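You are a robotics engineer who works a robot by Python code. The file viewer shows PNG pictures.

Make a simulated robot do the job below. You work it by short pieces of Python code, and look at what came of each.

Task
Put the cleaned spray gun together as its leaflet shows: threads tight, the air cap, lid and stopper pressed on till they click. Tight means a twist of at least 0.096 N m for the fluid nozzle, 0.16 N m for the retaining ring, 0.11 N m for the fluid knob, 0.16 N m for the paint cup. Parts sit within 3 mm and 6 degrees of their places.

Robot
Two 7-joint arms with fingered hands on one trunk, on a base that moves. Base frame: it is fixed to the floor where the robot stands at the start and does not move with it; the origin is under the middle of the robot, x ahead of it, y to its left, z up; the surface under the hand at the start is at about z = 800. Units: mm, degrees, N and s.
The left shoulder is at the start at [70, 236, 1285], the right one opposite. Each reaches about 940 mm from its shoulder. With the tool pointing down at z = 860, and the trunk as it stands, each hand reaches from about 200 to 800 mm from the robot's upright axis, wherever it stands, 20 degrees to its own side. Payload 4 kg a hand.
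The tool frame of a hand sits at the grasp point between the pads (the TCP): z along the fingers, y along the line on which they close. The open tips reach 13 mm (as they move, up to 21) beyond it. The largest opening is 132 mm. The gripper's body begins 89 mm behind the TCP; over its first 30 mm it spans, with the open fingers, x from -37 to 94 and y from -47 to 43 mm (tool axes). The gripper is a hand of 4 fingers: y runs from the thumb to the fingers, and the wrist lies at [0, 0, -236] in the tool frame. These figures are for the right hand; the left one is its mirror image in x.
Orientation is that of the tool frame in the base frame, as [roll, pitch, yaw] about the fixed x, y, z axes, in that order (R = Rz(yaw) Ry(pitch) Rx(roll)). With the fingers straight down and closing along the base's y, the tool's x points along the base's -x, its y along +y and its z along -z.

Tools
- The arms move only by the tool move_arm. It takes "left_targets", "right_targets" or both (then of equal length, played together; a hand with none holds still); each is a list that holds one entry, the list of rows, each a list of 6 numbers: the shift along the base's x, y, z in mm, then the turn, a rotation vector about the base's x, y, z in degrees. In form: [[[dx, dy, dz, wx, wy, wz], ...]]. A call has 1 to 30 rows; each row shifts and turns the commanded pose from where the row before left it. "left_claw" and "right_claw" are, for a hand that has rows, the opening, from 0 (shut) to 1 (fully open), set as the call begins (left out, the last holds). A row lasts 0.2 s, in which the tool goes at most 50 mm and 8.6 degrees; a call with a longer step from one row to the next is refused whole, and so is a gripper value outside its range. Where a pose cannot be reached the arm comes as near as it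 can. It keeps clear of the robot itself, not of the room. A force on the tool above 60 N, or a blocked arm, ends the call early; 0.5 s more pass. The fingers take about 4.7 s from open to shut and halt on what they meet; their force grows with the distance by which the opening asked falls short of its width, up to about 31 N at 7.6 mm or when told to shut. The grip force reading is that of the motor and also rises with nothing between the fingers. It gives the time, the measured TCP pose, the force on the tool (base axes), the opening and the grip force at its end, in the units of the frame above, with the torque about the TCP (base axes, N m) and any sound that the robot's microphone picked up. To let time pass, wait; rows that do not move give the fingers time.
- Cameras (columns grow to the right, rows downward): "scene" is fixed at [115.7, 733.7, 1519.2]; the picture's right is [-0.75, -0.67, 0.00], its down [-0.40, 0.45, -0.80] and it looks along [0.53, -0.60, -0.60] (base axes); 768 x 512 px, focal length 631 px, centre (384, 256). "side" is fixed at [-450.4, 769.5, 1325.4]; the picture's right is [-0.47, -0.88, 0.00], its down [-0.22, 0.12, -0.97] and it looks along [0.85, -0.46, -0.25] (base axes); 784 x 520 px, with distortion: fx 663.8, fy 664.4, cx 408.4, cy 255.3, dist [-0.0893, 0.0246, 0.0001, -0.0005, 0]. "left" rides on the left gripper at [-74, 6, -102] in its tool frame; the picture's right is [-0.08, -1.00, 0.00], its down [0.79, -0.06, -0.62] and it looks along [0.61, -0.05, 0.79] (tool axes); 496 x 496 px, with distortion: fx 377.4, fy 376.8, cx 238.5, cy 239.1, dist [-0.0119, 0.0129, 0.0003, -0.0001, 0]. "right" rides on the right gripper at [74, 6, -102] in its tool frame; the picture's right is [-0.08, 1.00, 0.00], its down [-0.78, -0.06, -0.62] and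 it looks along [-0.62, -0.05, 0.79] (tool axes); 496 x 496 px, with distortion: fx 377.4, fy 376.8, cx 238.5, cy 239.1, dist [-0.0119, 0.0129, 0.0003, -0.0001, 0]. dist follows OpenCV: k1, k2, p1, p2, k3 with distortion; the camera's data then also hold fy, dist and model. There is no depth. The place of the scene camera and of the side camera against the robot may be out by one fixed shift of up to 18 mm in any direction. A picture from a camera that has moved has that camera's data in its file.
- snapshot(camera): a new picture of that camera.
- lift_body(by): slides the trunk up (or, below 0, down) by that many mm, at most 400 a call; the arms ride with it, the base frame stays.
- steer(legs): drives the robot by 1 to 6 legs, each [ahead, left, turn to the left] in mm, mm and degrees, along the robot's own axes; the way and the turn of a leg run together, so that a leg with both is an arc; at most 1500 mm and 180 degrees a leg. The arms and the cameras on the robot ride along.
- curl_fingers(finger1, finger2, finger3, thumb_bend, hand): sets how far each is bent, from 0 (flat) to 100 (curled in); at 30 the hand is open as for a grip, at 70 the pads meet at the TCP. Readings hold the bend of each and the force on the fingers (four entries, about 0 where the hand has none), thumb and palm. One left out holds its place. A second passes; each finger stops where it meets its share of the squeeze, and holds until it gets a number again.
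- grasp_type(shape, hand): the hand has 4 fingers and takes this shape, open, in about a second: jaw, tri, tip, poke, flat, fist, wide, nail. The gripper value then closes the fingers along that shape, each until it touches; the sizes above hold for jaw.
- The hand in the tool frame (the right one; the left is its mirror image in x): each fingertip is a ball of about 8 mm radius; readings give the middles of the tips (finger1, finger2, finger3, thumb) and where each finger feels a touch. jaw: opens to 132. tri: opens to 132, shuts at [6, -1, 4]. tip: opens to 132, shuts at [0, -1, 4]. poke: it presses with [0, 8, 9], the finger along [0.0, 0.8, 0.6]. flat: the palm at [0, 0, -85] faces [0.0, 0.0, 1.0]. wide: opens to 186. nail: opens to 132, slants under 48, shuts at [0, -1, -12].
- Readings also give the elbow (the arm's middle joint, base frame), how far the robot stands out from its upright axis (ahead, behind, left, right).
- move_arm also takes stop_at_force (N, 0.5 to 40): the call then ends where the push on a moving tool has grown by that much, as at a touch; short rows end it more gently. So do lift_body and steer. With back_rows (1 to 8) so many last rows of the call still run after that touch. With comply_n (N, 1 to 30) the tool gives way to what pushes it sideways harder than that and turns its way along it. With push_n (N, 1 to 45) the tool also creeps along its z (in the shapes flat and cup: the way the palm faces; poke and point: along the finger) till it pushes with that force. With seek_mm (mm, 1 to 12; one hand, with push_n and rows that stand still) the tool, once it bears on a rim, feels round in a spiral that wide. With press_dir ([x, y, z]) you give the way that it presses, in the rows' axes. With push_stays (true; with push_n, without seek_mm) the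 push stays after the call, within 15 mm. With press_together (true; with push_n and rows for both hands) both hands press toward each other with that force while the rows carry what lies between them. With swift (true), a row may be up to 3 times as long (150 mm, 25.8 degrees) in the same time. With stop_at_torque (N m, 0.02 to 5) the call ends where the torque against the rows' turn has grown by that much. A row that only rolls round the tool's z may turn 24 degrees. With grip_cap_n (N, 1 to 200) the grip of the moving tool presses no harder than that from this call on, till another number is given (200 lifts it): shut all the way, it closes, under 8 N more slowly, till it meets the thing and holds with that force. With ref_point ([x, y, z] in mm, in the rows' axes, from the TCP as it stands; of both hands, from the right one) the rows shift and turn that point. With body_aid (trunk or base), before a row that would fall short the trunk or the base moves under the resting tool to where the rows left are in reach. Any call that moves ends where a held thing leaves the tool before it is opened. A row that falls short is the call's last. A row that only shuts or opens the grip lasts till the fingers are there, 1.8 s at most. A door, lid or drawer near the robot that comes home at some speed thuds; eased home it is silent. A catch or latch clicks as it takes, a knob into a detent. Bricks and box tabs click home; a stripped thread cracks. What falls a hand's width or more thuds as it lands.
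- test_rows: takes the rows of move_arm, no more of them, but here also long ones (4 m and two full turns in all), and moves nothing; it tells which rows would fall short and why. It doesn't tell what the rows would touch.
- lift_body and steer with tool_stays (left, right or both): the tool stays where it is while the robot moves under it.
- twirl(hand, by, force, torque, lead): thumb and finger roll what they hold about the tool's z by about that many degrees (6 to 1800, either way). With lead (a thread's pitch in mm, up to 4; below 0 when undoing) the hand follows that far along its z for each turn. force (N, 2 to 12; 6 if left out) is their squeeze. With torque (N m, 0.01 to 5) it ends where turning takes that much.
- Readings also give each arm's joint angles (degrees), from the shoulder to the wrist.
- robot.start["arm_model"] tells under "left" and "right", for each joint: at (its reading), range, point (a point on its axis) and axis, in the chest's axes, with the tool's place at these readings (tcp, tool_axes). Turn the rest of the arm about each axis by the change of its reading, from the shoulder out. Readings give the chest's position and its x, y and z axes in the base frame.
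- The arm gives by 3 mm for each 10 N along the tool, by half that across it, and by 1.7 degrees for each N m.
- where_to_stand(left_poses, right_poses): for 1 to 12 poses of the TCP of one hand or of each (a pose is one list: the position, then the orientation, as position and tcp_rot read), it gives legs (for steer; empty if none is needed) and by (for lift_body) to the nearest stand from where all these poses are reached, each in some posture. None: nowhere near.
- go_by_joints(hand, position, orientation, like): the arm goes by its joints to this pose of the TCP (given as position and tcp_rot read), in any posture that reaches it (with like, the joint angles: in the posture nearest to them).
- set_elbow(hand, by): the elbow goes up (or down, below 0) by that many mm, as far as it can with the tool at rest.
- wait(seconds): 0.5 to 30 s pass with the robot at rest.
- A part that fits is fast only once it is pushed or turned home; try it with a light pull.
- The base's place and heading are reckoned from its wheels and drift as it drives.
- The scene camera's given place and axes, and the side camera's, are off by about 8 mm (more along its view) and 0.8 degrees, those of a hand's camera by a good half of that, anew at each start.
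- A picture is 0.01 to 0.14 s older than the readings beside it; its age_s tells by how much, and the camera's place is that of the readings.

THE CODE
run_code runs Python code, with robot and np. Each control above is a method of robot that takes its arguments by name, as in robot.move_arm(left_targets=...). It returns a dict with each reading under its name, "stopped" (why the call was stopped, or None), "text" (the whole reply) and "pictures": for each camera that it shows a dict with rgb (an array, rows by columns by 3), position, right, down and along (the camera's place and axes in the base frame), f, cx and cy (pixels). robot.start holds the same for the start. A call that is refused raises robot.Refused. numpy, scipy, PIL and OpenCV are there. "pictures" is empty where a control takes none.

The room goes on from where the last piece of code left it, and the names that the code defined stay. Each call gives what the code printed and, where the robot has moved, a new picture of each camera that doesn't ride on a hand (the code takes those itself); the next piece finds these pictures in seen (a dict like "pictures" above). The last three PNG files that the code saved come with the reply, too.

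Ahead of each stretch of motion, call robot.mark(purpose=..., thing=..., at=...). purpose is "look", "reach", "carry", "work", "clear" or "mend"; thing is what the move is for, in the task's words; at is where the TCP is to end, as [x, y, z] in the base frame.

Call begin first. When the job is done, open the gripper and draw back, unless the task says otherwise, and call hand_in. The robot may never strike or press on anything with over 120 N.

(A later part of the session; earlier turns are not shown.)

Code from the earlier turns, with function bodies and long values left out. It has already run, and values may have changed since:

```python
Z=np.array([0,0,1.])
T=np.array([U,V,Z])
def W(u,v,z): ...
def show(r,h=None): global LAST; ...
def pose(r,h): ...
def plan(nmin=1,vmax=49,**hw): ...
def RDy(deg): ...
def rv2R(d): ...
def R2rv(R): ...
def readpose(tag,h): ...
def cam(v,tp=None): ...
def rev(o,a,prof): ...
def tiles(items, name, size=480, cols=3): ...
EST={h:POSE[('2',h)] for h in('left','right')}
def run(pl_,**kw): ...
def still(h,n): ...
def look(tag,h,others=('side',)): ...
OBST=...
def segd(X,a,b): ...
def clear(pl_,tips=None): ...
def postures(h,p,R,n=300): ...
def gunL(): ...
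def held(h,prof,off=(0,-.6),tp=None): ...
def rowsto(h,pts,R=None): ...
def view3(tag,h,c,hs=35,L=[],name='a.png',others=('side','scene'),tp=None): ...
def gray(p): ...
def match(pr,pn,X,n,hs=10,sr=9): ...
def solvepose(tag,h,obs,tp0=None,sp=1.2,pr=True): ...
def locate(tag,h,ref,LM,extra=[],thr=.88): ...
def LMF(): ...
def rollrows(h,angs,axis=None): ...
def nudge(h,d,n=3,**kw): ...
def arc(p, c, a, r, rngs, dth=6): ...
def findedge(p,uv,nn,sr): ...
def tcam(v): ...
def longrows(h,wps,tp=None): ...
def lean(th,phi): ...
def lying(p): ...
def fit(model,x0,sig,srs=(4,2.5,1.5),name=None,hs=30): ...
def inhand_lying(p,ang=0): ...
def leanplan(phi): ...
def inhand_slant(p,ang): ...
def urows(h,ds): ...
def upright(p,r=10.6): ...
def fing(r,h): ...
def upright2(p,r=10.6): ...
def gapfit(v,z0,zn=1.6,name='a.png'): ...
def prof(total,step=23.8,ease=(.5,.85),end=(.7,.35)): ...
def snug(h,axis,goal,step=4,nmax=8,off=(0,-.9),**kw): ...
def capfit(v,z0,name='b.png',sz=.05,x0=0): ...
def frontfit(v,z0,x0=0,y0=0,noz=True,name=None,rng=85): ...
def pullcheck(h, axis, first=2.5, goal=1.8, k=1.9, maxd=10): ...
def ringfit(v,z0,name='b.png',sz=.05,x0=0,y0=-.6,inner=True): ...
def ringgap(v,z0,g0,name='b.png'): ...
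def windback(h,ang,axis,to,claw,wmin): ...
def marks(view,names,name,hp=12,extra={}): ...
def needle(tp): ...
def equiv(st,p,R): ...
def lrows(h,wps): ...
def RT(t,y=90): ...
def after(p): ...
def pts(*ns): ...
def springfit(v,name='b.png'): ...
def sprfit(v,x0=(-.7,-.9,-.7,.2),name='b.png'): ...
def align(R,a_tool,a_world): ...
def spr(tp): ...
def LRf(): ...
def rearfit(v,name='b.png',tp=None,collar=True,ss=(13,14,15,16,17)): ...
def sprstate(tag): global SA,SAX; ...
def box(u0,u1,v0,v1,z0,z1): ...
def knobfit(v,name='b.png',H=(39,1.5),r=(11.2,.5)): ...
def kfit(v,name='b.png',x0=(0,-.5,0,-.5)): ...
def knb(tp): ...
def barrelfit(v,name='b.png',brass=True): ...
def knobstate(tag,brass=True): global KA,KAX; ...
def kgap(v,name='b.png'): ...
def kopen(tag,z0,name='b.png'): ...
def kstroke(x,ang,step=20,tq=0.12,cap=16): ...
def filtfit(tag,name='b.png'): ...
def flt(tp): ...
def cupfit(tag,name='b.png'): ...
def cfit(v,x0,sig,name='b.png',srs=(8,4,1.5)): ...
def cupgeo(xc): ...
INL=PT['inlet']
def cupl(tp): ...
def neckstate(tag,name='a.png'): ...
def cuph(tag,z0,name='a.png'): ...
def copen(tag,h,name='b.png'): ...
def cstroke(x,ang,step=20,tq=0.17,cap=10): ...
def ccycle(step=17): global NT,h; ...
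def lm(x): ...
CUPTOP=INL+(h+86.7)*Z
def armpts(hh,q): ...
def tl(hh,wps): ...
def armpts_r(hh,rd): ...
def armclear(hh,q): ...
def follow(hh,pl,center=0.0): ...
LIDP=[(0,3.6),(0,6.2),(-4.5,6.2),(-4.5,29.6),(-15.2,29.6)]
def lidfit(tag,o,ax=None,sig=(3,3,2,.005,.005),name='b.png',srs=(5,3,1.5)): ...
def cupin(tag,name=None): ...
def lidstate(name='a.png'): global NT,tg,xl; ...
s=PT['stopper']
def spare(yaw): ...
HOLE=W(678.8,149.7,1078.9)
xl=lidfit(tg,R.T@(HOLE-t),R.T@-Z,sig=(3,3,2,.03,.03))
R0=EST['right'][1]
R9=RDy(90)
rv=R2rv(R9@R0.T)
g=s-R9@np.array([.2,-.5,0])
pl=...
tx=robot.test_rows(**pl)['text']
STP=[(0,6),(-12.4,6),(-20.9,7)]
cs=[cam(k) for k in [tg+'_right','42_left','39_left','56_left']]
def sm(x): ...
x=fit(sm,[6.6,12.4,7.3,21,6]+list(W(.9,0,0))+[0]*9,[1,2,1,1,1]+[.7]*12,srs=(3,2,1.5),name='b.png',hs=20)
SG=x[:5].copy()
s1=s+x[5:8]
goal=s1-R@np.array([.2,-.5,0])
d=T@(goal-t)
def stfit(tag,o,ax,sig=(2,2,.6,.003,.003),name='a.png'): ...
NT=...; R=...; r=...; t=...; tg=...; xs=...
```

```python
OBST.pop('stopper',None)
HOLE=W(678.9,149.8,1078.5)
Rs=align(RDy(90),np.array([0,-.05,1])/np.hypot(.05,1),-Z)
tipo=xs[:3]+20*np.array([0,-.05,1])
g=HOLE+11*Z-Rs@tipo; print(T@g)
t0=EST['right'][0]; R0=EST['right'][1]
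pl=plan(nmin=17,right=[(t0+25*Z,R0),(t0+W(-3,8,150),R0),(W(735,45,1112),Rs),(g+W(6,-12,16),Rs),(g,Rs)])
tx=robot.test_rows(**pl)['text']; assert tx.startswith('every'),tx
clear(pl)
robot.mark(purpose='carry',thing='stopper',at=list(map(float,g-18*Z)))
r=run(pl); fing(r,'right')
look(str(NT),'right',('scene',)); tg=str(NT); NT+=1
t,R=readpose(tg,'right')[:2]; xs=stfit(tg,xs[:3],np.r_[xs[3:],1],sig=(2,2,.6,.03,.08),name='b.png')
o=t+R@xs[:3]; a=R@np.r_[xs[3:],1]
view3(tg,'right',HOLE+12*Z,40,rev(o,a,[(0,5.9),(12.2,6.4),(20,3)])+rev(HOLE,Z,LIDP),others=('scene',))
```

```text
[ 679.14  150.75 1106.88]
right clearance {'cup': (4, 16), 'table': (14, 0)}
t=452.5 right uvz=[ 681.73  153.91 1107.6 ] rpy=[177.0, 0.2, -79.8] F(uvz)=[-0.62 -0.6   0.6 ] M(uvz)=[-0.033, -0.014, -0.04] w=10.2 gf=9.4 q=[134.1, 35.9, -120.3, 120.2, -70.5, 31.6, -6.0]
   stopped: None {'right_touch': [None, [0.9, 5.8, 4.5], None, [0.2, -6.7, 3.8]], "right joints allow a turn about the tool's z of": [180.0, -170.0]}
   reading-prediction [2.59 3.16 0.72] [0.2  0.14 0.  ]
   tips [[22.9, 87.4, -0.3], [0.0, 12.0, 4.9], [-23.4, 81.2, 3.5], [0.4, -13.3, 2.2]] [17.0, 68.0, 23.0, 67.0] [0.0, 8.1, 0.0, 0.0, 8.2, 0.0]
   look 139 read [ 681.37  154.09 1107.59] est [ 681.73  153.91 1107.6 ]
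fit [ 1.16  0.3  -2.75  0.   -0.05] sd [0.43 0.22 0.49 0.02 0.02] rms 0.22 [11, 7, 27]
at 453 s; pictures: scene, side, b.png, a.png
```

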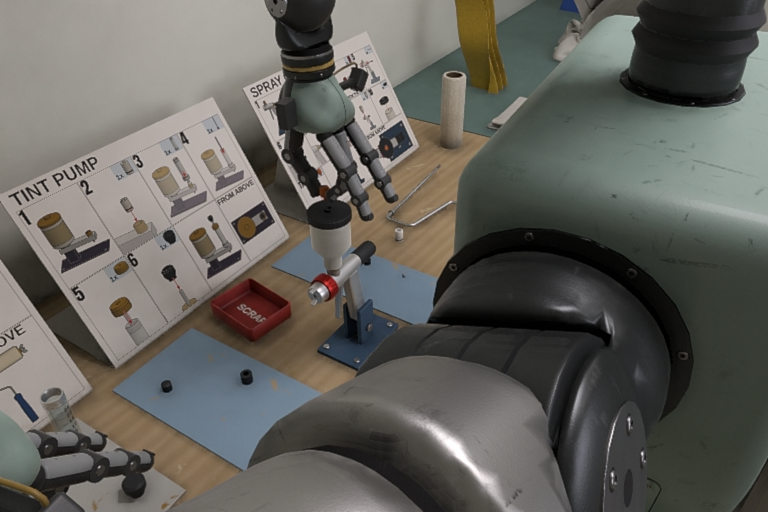

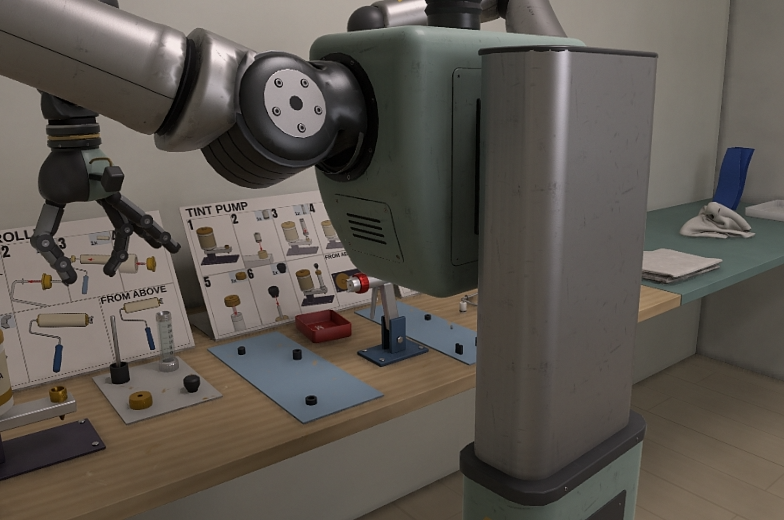

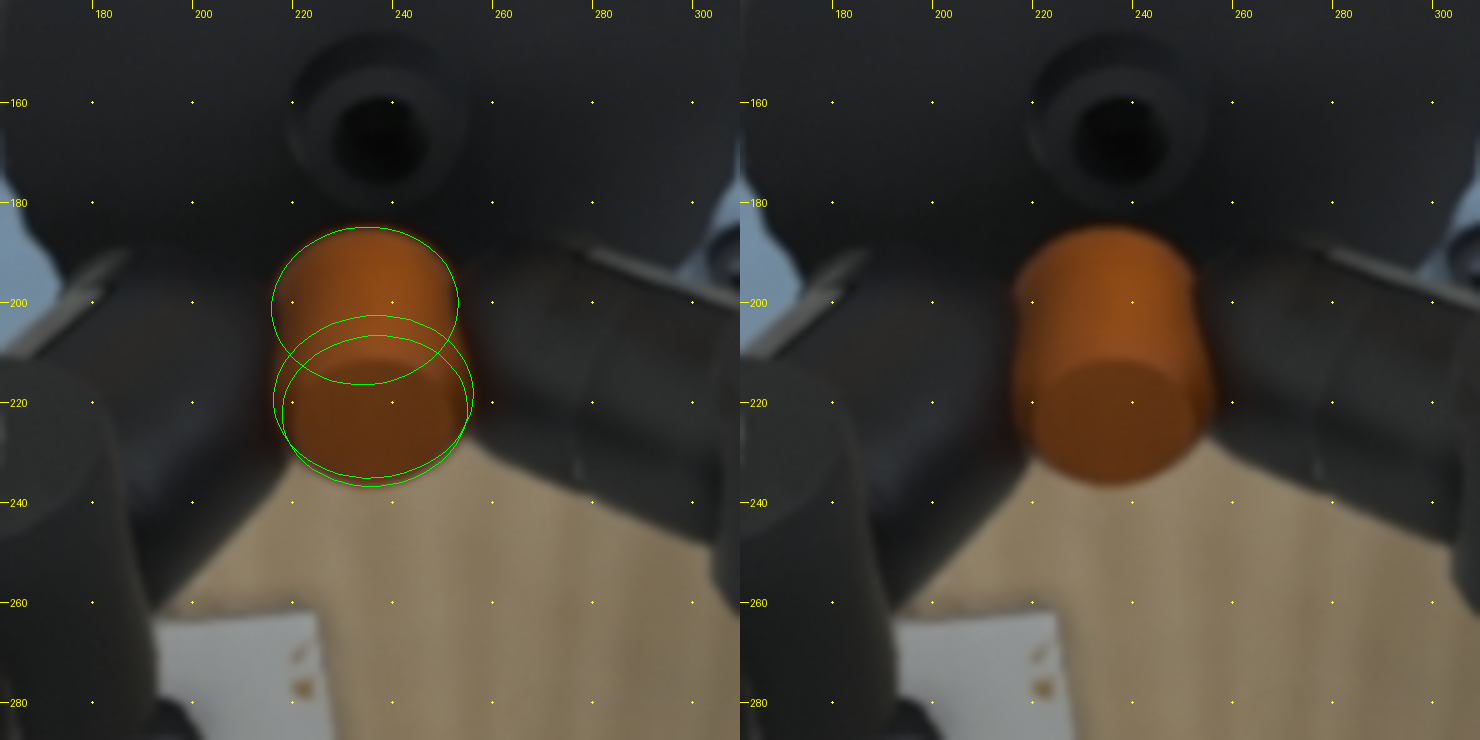

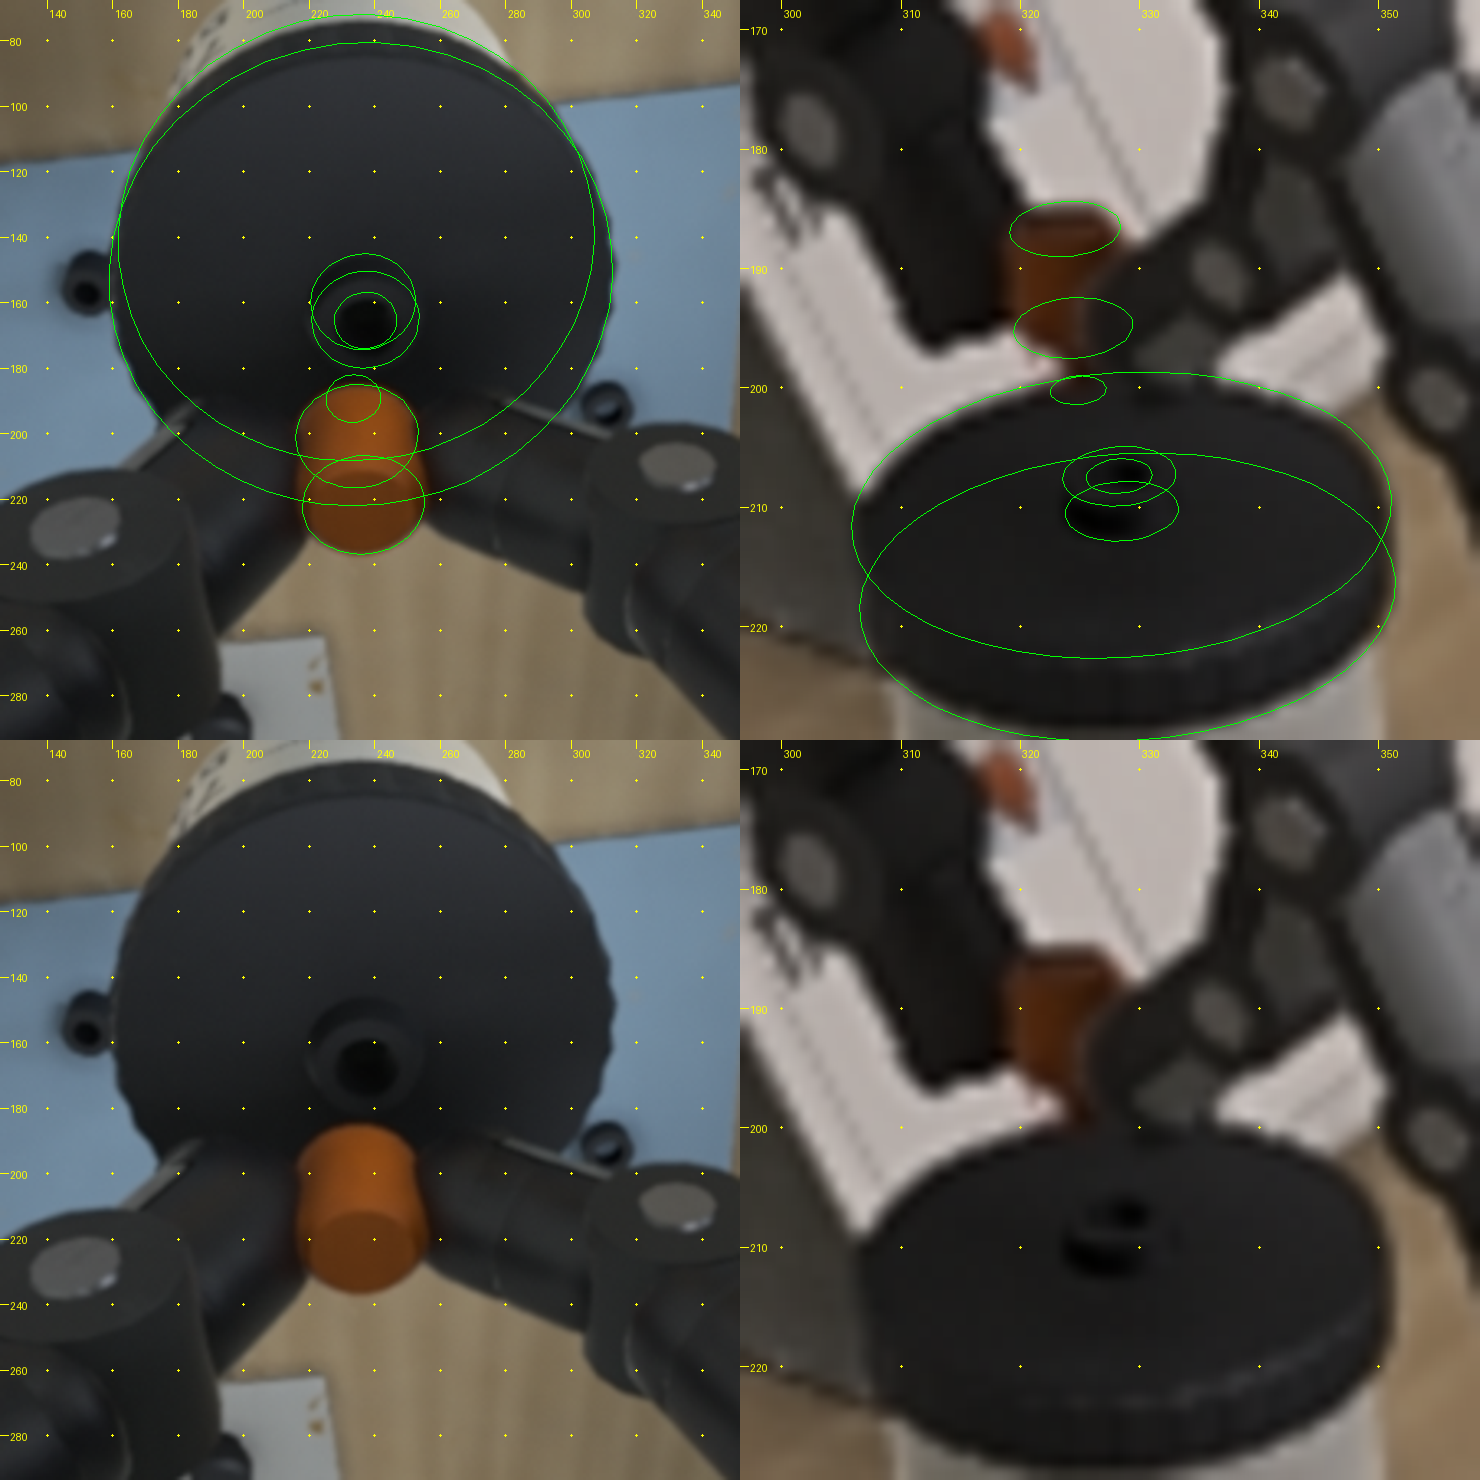

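```python
def holefit(tag,name=None,hole=True):
    p=tcam(tag+'_right'); t,R=readpose(tag,'right')[:2]; a=R.T@-Z; o0=R.T@(HOLE-t)
    def m(x):
        L=[(p,x+15.2*a,a,29.55,[(-55,55)]),(p,x+5.5*a,a,29.7,[(80,100),(260,280)])]
        if hole: L+=[(p,x,a,3.58,[(-90,90)] if hole==2 else [(0,354)])]
        return L
    x=fit(m,o0,[2,2,.6],srs=(5,3,1.5),name=name,hs=45); print('   hole world',T@(t+R@x)); return x
def ststate(hole=True,new=True):
    global NT,tg,xs
    if new: look(str(NT),'right',('scene',)); tg=str(NT); NT+=1
    t,R=readpose(tg,'right')[:2]; xs=stfit(tg,xs[:3],np.r_[xs[3:],1],sig=(2,2,.6,.03,.08),name=None); xh=holefit(tg,hole=hole)
    o=t+R@xs[:3]; a=R@np.r_[xs[3:],1]; d=T@R@(xh-xs[:3]-19*np.r_[xs[3:],1]); print('axis',np.round(T@a,3).tolist(),'needed shift',d)
    L=rev(o,a,[(0,5.9),(12.2,6.4),(19,2.6)])+rev(t+R@xh,Z,LIDP[:3]); cs=[cam(tg+'_right'),cam(tg+'_scene')]
    tiles([(p,HOLE+10*Z,26,l,.5) for l in (L,[]) for p in cs],'a.png',size=640,cols=2)
    return d
d=ststate(new=False)
dz=d[2]+3.2
r=run(urows('right',[(d[0]*.5,d[1]*.5,dz*.4),(d[0]*.3,d[1]*.3,dz*.4),(0,0,dz*.2),(0,0,0)]))
d=ststate(hole=2)
```

```text
fit [ 1.2   0.31 -2.83  0.01 -0.05] sd [0.43 0.21 0.49 0.02 0.02] rms 0.22 [11, 7, 27]
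fit [ 3.93  1.06 28.27] sd [0.15 0.07 0.34] rms 0.27 [19, 7, 60]
   hole world [ 678.84  150.26 1079.4 ]
axis [-0.001, -0.003, -1.001] needed shift [ -2.34  -2.57 -12.  ]
t=453.7 right uvz=[ 677.78  149.44 1097.7 ] rpy=[177.1, 0.3, -80.0] F(uvz)=[-0.32 -0.65  0.6 ] M(uvz)=[0.051, 0.001, -0.03] w=10.2 gf=9.7 q=[133.5, 36.7, -120.6, 121.4, -70.2, 30.4, -5.6]
   stopped: None {'right_touch': [None, [1.2, 6.4, 4.2], None, [1.4, -7.0, 3.5]], "right joints allow a turn about the tool's z of": [180.0, -170.0]}
   reading-prediction [-2.08 -2.41 -1.1 ] [ 0.1 -0.1 -0.2]
   look 140 read [ 678.51  149.84 1098.4 ] est [ 679.65  151.61 1098.69]
fit [ 1.22  0.34 -3.18  0.02 -0.05] sd [0.43 0.17 0.49 0.03 0.02] rms 0.21 [11, 7, 27]
fit [ 0.4  -1.93 19.86] sd [0.16 0.11 0.36] rms 0.29 [19, 8, 23]
   hole world [ 679.43  149.53 1078.46]
axis [-0.001, -0.018, -1.001] needed shift [ 1.11  1.27 -4.1 ]
at 454 s; pictures: scene, side, a.png
```

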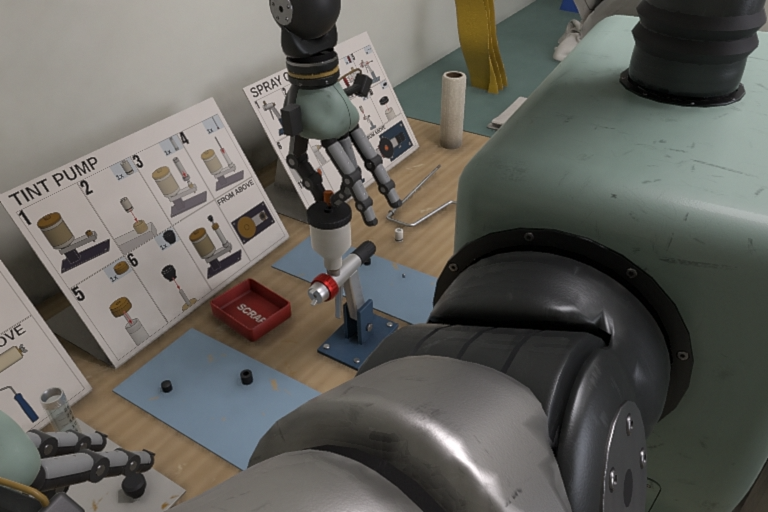

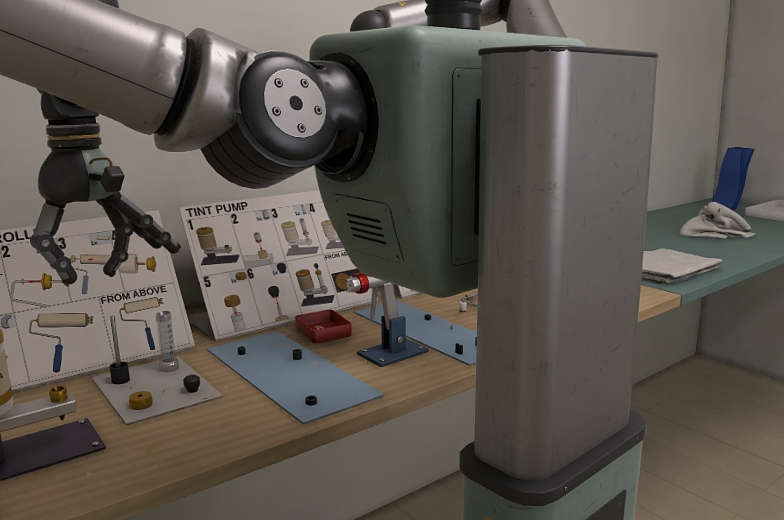

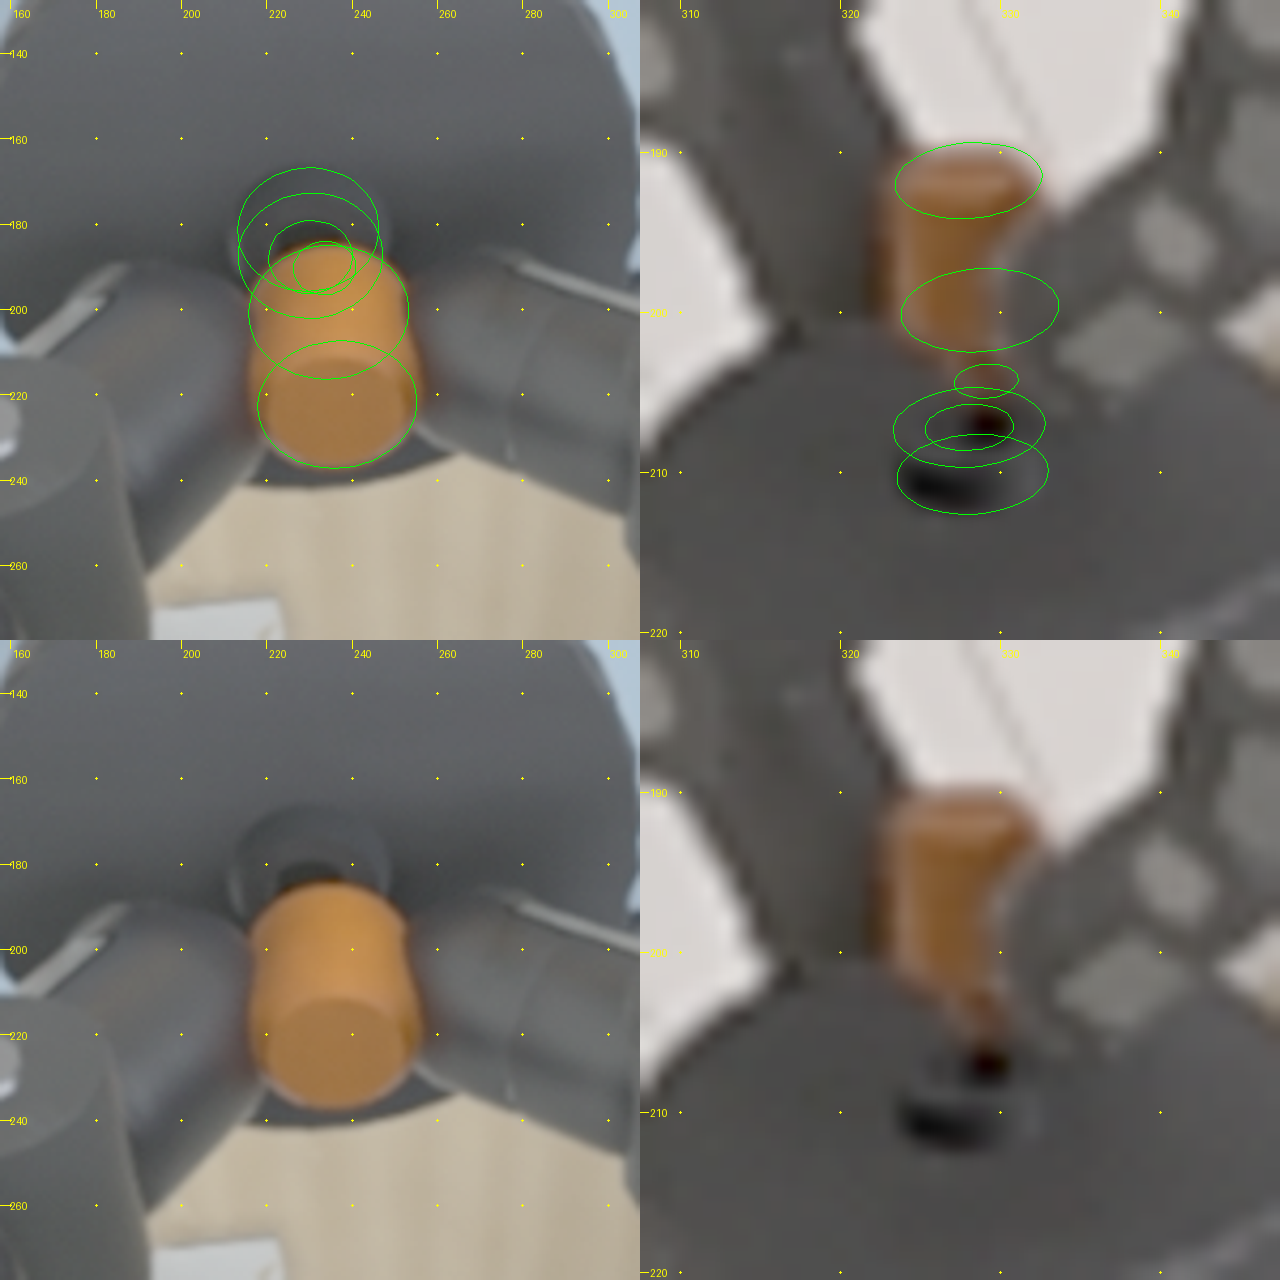

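```python
xs=np.array([1.0,.33,-2.7,0,-.05]); EST['right']=(readpose(tg,'right')[0],EST['right'][1])
r=run(urows('right',[(.9,.7,-.8),(0,0,-.8)]+[(0,0,-1.1)]*8),stop_at_force=3); fing(r,'right')
d=ststate(hole=False)
```

```text
t=456.2 right uvz=[ 678.45  150.94 1087.9 ] rpy=[177.1, 0.3, -80.0] F(uvz)=[ 0.19 -0.64  1.5 ] M(uvz)=[-0.033, -0.014, -0.01] w=10.2 gf=9.2 q=[132.2, 36.5, -120.8, 121.4, -69.7, 29.0, -5.4]
   stopped: stopped in row 10 (right hand): the force on the tool changed by as much as was asked; the commanded pose now lies on the row's line, as far along as the tool got {'right_touch': [None, [1.4, 6.4, 3.5], None, [1.1, -8.5, 4.7]], "right joints allow a turn about the tool's z of": [180.0, -170.0], 'stopped in row 10 (right hand)': "the force on the tool changed by as much as was asked; the commanded pose now lies on the row's line, as far along as the tool got"}
   reading-prediction [-0.96  0.4  -0.1 ] [ 0.05 -0.05 -0.1 ]
   tips [[22.9, 87.4, -0.3], [0.0, 12.0, 4.9], [-23.4, 81.2, 3.5], [0.4, -13.3, 2.2]] [17.0, 68.0, 23.0, 67.0] [0.0, 8.9, 0.0, 0.0, 10.4, 0.0]
   look 141 read [ 679.52  151.19 1087.97] est [ 678.45  150.94 1087.9 ]
fit [ 1.09  0.45 -3.    0.01 -0.05] sd [0.43 0.19 0.49 0.03 0.02] rms 0.22 [11, 6, 27]
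fit [ 1.48 -0.09  9.68] sd [0.17 0.13 0.46] rms 0.3 [18, 6]
   hole world [ 679.11  149.75 1078.29]
axis [0.002, -0.011, -1.001] needed shift [-0.15 -0.12  6.34]
at 456 s; pictures: scene, side, a.png
```

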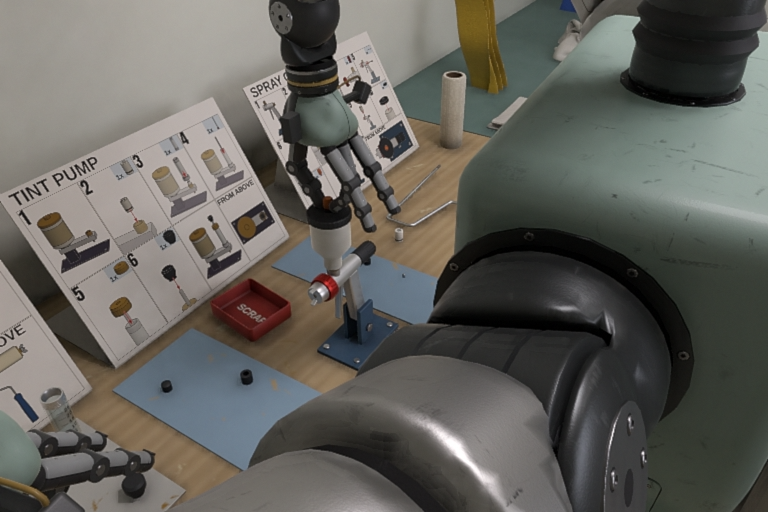

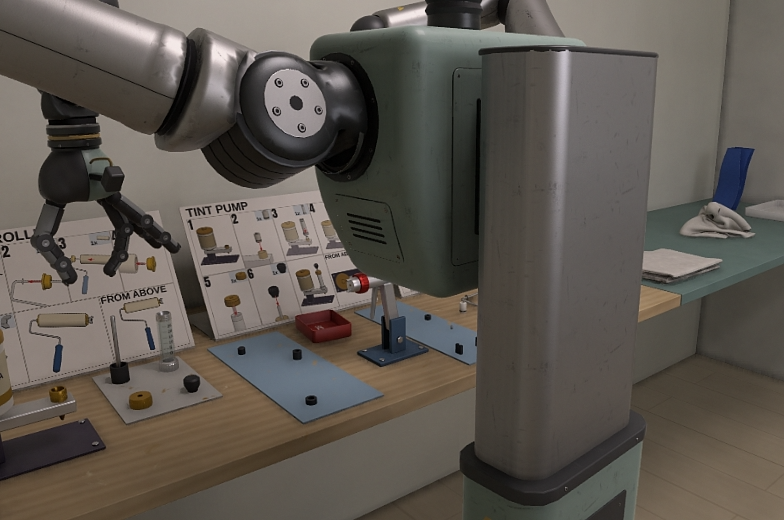

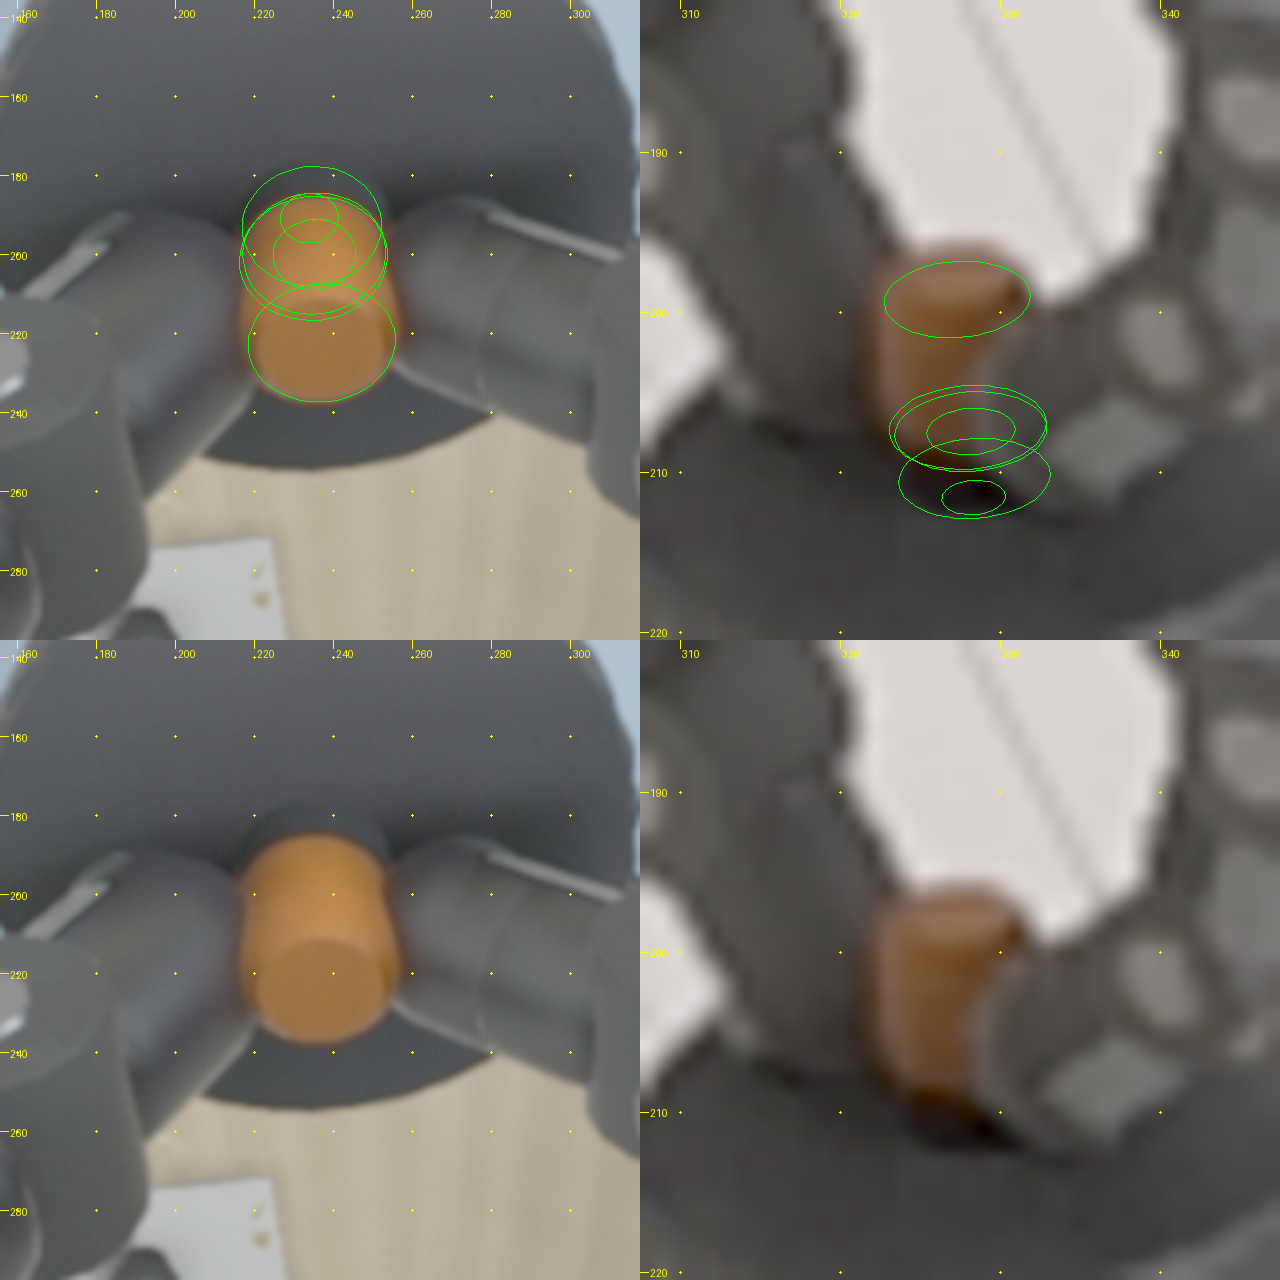

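```python
robot.mark(purpose='work',thing='stopper',at=list(map(float,W(679.3,150.5,1090))))
r=run(urows('right',[(0,0,0),(0,0,0),(0,-.3,1.5),(0,-.3,1.3),(0,0,0)]),right_claw=0.15); fing(r,'right')
xs[2]+=3; xs[4]=-.05
d=ststate(hole=False); print(xs)
```

```text
t=458.3 right uvz=[ 679.02  149.01 1093.6 ] rpy=[177.1, 0.3, -80.0] F(uvz)=[ 0.28 -0.15  0.3 ] M(uvz)=[-0.012, -0.008, -0.04] w=19.1 gf=0.0 q=[132.6, 36.8, -120.7, 121.5, -70.0, 29.5, -5.6]
   stopped: None {"right joints allow a turn about the tool's z of": [180.0, -170.0]}
   reading-prediction [ 0.57 -1.33  2.9 ] [0. 0. 0.]
   tips [[22.9, 102.2, -11.2], [0.3, 16.6, 4.7], [-24.0, 98.7, -9.1], [0.2, -20.4, 4.1]] [1.0, 64.0, 4.0, 64.0] [0.0, 0.1, 0.0, 0.0, 0.1, 0.1]
   look 142 read [ 678.51  149.32 1092.74] est [ 678.51  150.21 1090.99]
fit [ 0.37  0.01 -0.16  0.02 -0.05] sd [0.43 0.23 0.5  0.02 0.03] rms 0.26 [11, 8, 27]
fit [ 0.   -1.04 14.15] sd [0.18 0.15 0.52] rms 0.33 [19, 7]
   hole world [ 678.82  149.39 1078.56]
axis [0.002, -0.012, -1.001] needed shift [0.29 0.66 4.69]
[ 0.37  0.01 -0.16  0.02 -0.05]
at 458 s; pictures: scene, side, a.png
```

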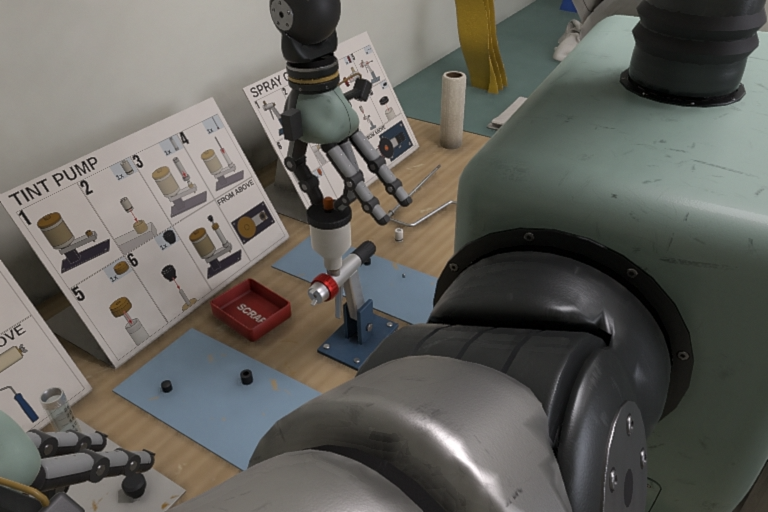

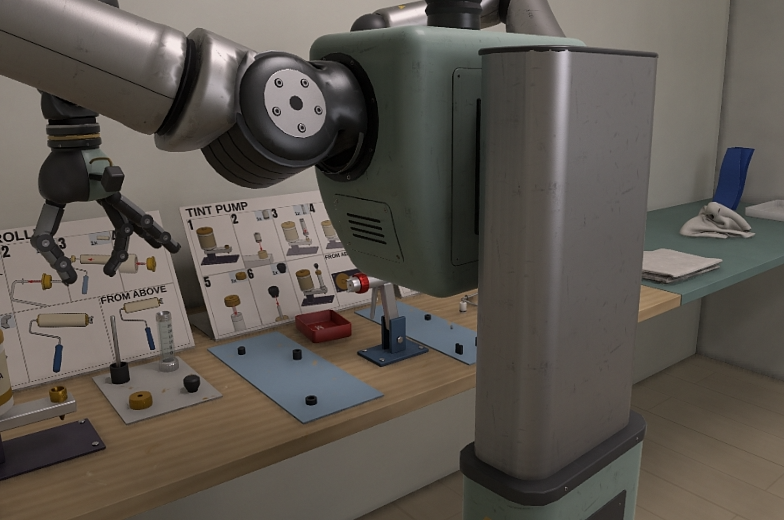

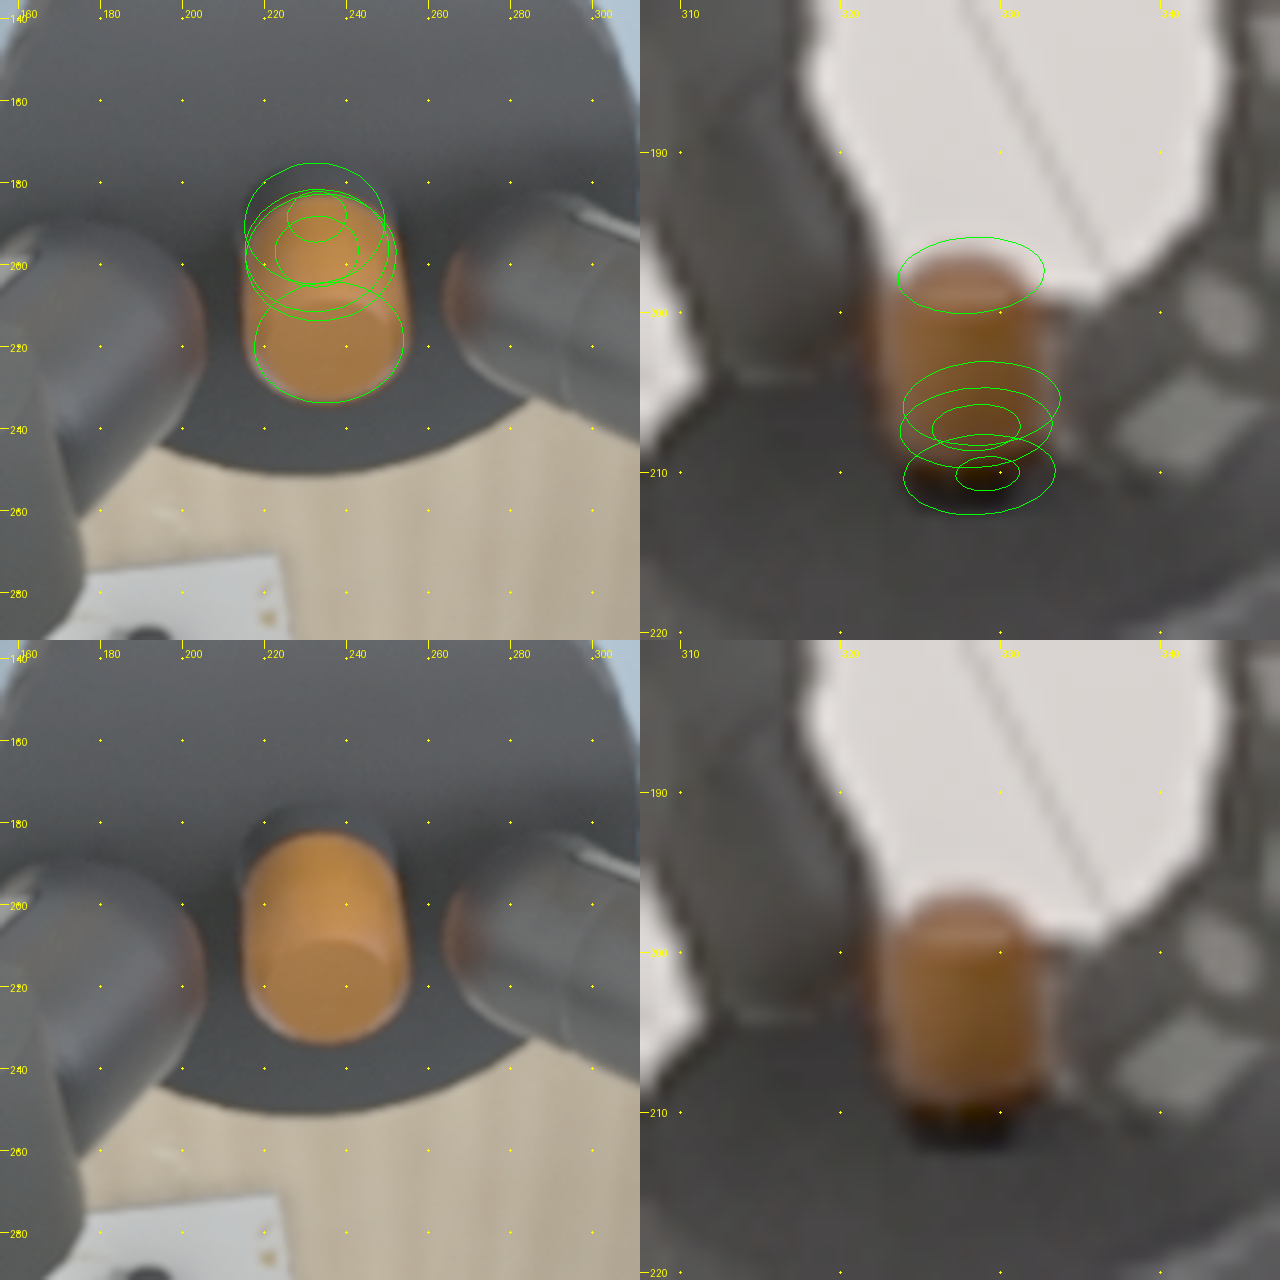

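```python
r=nudge('right',(0,.2,-1.3),n=2,right_claw=0,grip_cap_n=16); fing(r,'right')
assert 6<r['right_gripper_width']<14
if not r.get('heard'):
    r=run(still('right',6),push_n=10,press_dir=[0,0,-1]); fing(r,'right')
xs=np.array([.3,0,-.5,0,-.05])
d=ststate(hole=False); print(xs)
```

```text
t=459.4 right uvz=[ 678.73  151.91 1090.  ] rpy=[177.1, 0.3, -80.0] F(uvz)=[0.02 0.1  0.2 ] M(uvz)=[-0.02, 0.004, 0.06] w=7.4 gf=16.3 q=[132.4, 36.7, -120.7, 121.5, -69.9, 29.2, -5.5]
   stopped: None {'left_mean force': [0.17, 0.1, 0.01], 'right_mean force': [0.28, 0.09, 0.35], 'right_touch': [None, [-0.5, 6.1, 5.0], None, [1.2, -7.3, 3.2]], "right joints allow a turn about the tool's z of": [180.0, -170.0]}
   reading-prediction [0.22 1.5  0.31] [0. 0. 0.]
   meanF uvz [0.29 0.04 0.35]
   tips [[22.9, 98.6, -8.3], [-0.1, 10.5, 5.4], [-22.8, 97.1, -7.0], [0.5, -14.4, 3.1]] [5.0, 68.0, 7.0, 67.0] [0.0, 12.1, 0.0, 0.1, 12.0, 0.0]
t=460.8 right uvz=[ 679.28  148.76 1088.2 ] rpy=[177.5, 0.2, -79.9] F(uvz)=[-0.24 -0.77 12.7 ] M(uvz)=[0.001, -0.163, 0.0] w=8.8 gf=15.9 q=[132.1, 36.8, -120.7, 121.7, -69.7, 28.4, -5.3]
   stopped: None {'left_mean force': [-0.12, -0.02, -0.06], 'right_mean force': [0.55, -1.23, 8.12], 'right_touch': [None, [-0.7, 7.3, 4.6], None, [1.7, -10.0, 7.8]], "right joints allow a turn about the tool's z of": [180.0, -170.0], 'heard': 'snap'}
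   reading-prediction [ 0.75 -1.8  -1.52] [-0.1 -0.4  0.1]
   tips [[23.5, 84.2, 1.8], [-0.2, 12.4, 4.5], [-22.6, 78.1, 3.0], [0.2, -12.7, 1.4]] [19.0, 68.0, 26.0, 67.0] [0.0, 18.0, 0.0, 0.1, 28.3, 0.1]
   look 143 read [ 678.85  148.83 1087.94] est [ 679.28  148.76 1088.2 ]
fit [-0.76  0.6  -1.01  0.02 -0.07] sd [0.44 0.26 0.56 0.03 0.03] rms 0.35 [11, 4, 22]
fit [ 0.28 -0.16  9.53] sd [0.17 0.13 0.48] rms 0.3 [19, 6]
   hole world [ 678.6   148.59 1078.4 ]
axis [0.028, -0.017, -1.002] needed shift [-0.23 -0.67  8.47]
[-0.76  0.6  -1.01  0.02 -0.07]
at 461 s; pictures: scene, side, a.png
```

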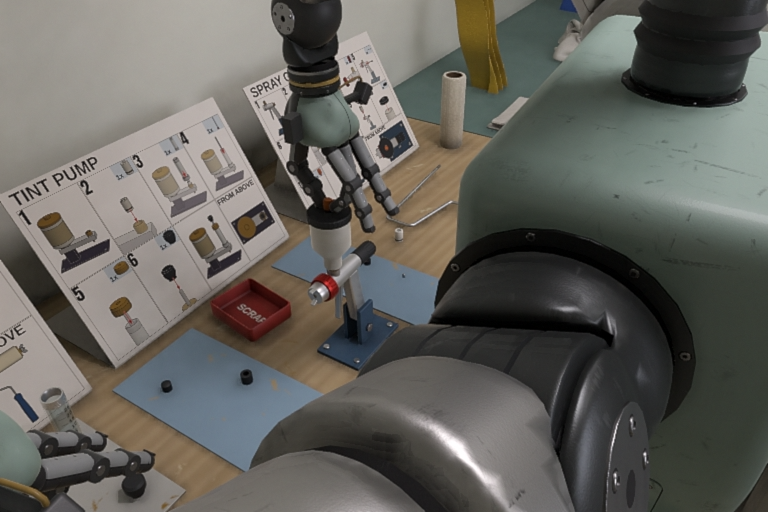

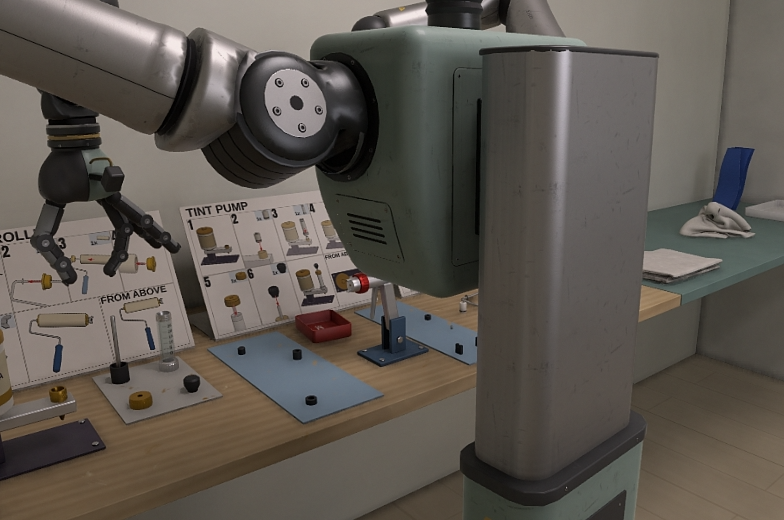

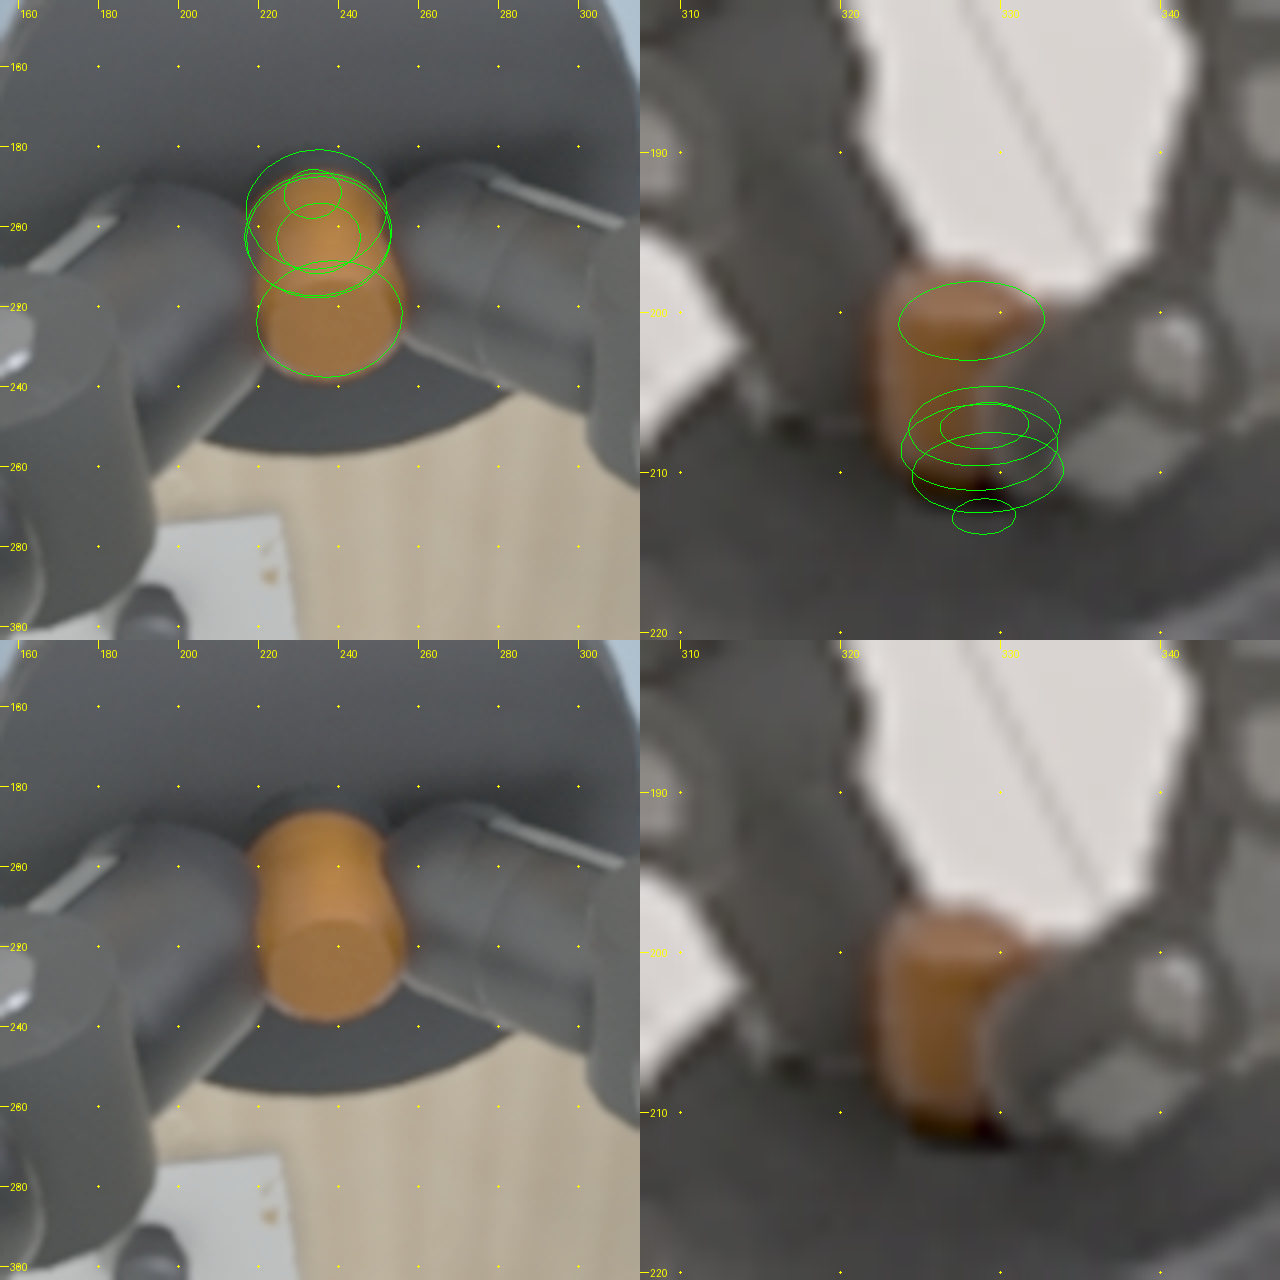

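```python
r=pullcheck('right',Z,first=5,goal=1.1,k=1.8,maxd=11)
d=ststate(hole=False); print(xs)
```

```text
t=461.7 right uvz=[ 679.08  148.8  1088.7 ] rpy=[177.1, 0.2, -79.9] F(uvz)=[-0.43 -0.13  0.7 ] M(uvz)=[-0.002, -0.01, 0.0] w=8.0 gf=16.3 q=[132.1, 36.8, -120.6, 121.5, -69.9, 28.9, -5.5]
   stopped: None {'left_mean force': [-0.18, 0.0, -0.02], 'right_mean force': [-1.28, -0.76, 0.11], 'right_touch': [None, [0.0, 5.4, 4.5], None, [0.8, -7.7, 5.1]], "right joints allow a turn about the tool's z of": [180.0, -170.0]}
   reading-prediction [-0.2   0.04 -4.5 ] [0.  0.4 0. ]
   pull 5 mm force 0.11
t=462.6 right uvz=[ 678.79  150.58 1091.5 ] rpy=[177.1, 0.2, -79.9] F(uvz)=[-0.36 -0.85 -0.6 ] M(uvz)=[0.012, 0.008, 0.01] w=8.0 gf=16.2 q=[132.3, 36.9, -120.5, 121.6, -70.1, 29.1, -5.5]
   stopped: None {'left_mean force': [-0.04, -0.14, -0.17], 'right_mean force': [-0.05, -0.08, -0.4], 'right_touch': [None, [-0.1, 6.4, 6.6], None, [0.6, -6.0, 3.7]], "right joints allow a turn about the tool's z of": [180.0, -170.0], 'heard': 'pop'}
   reading-prediction [-0.29  1.78  2.13] [0. 0. 0.]
   pull 5.7 mm force -0.4
   look 144 read [ 678.53  149.61 1090.89] est [ 679.05  148.97 1089.59]
fit [-0.88  0.21 -1.39  0.04 -0.07] sd [0.43 0.25 0.51 0.03 0.03] rms 0.27 [11, 4, 23]
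fit [-0.22 -0.95 12.36] sd [0.17 0.14 0.48] rms 0.3 [19, 7]
   hole world [ 678.84  149.87 1078.5 ]
axis [0.014, -0.034, -1.002] needed shift [0.19 0.04 5.25]
[-0.88  0.21 -1.39  0.04 -0.07]
at 463 s; pictures: scene, side, a.png
```

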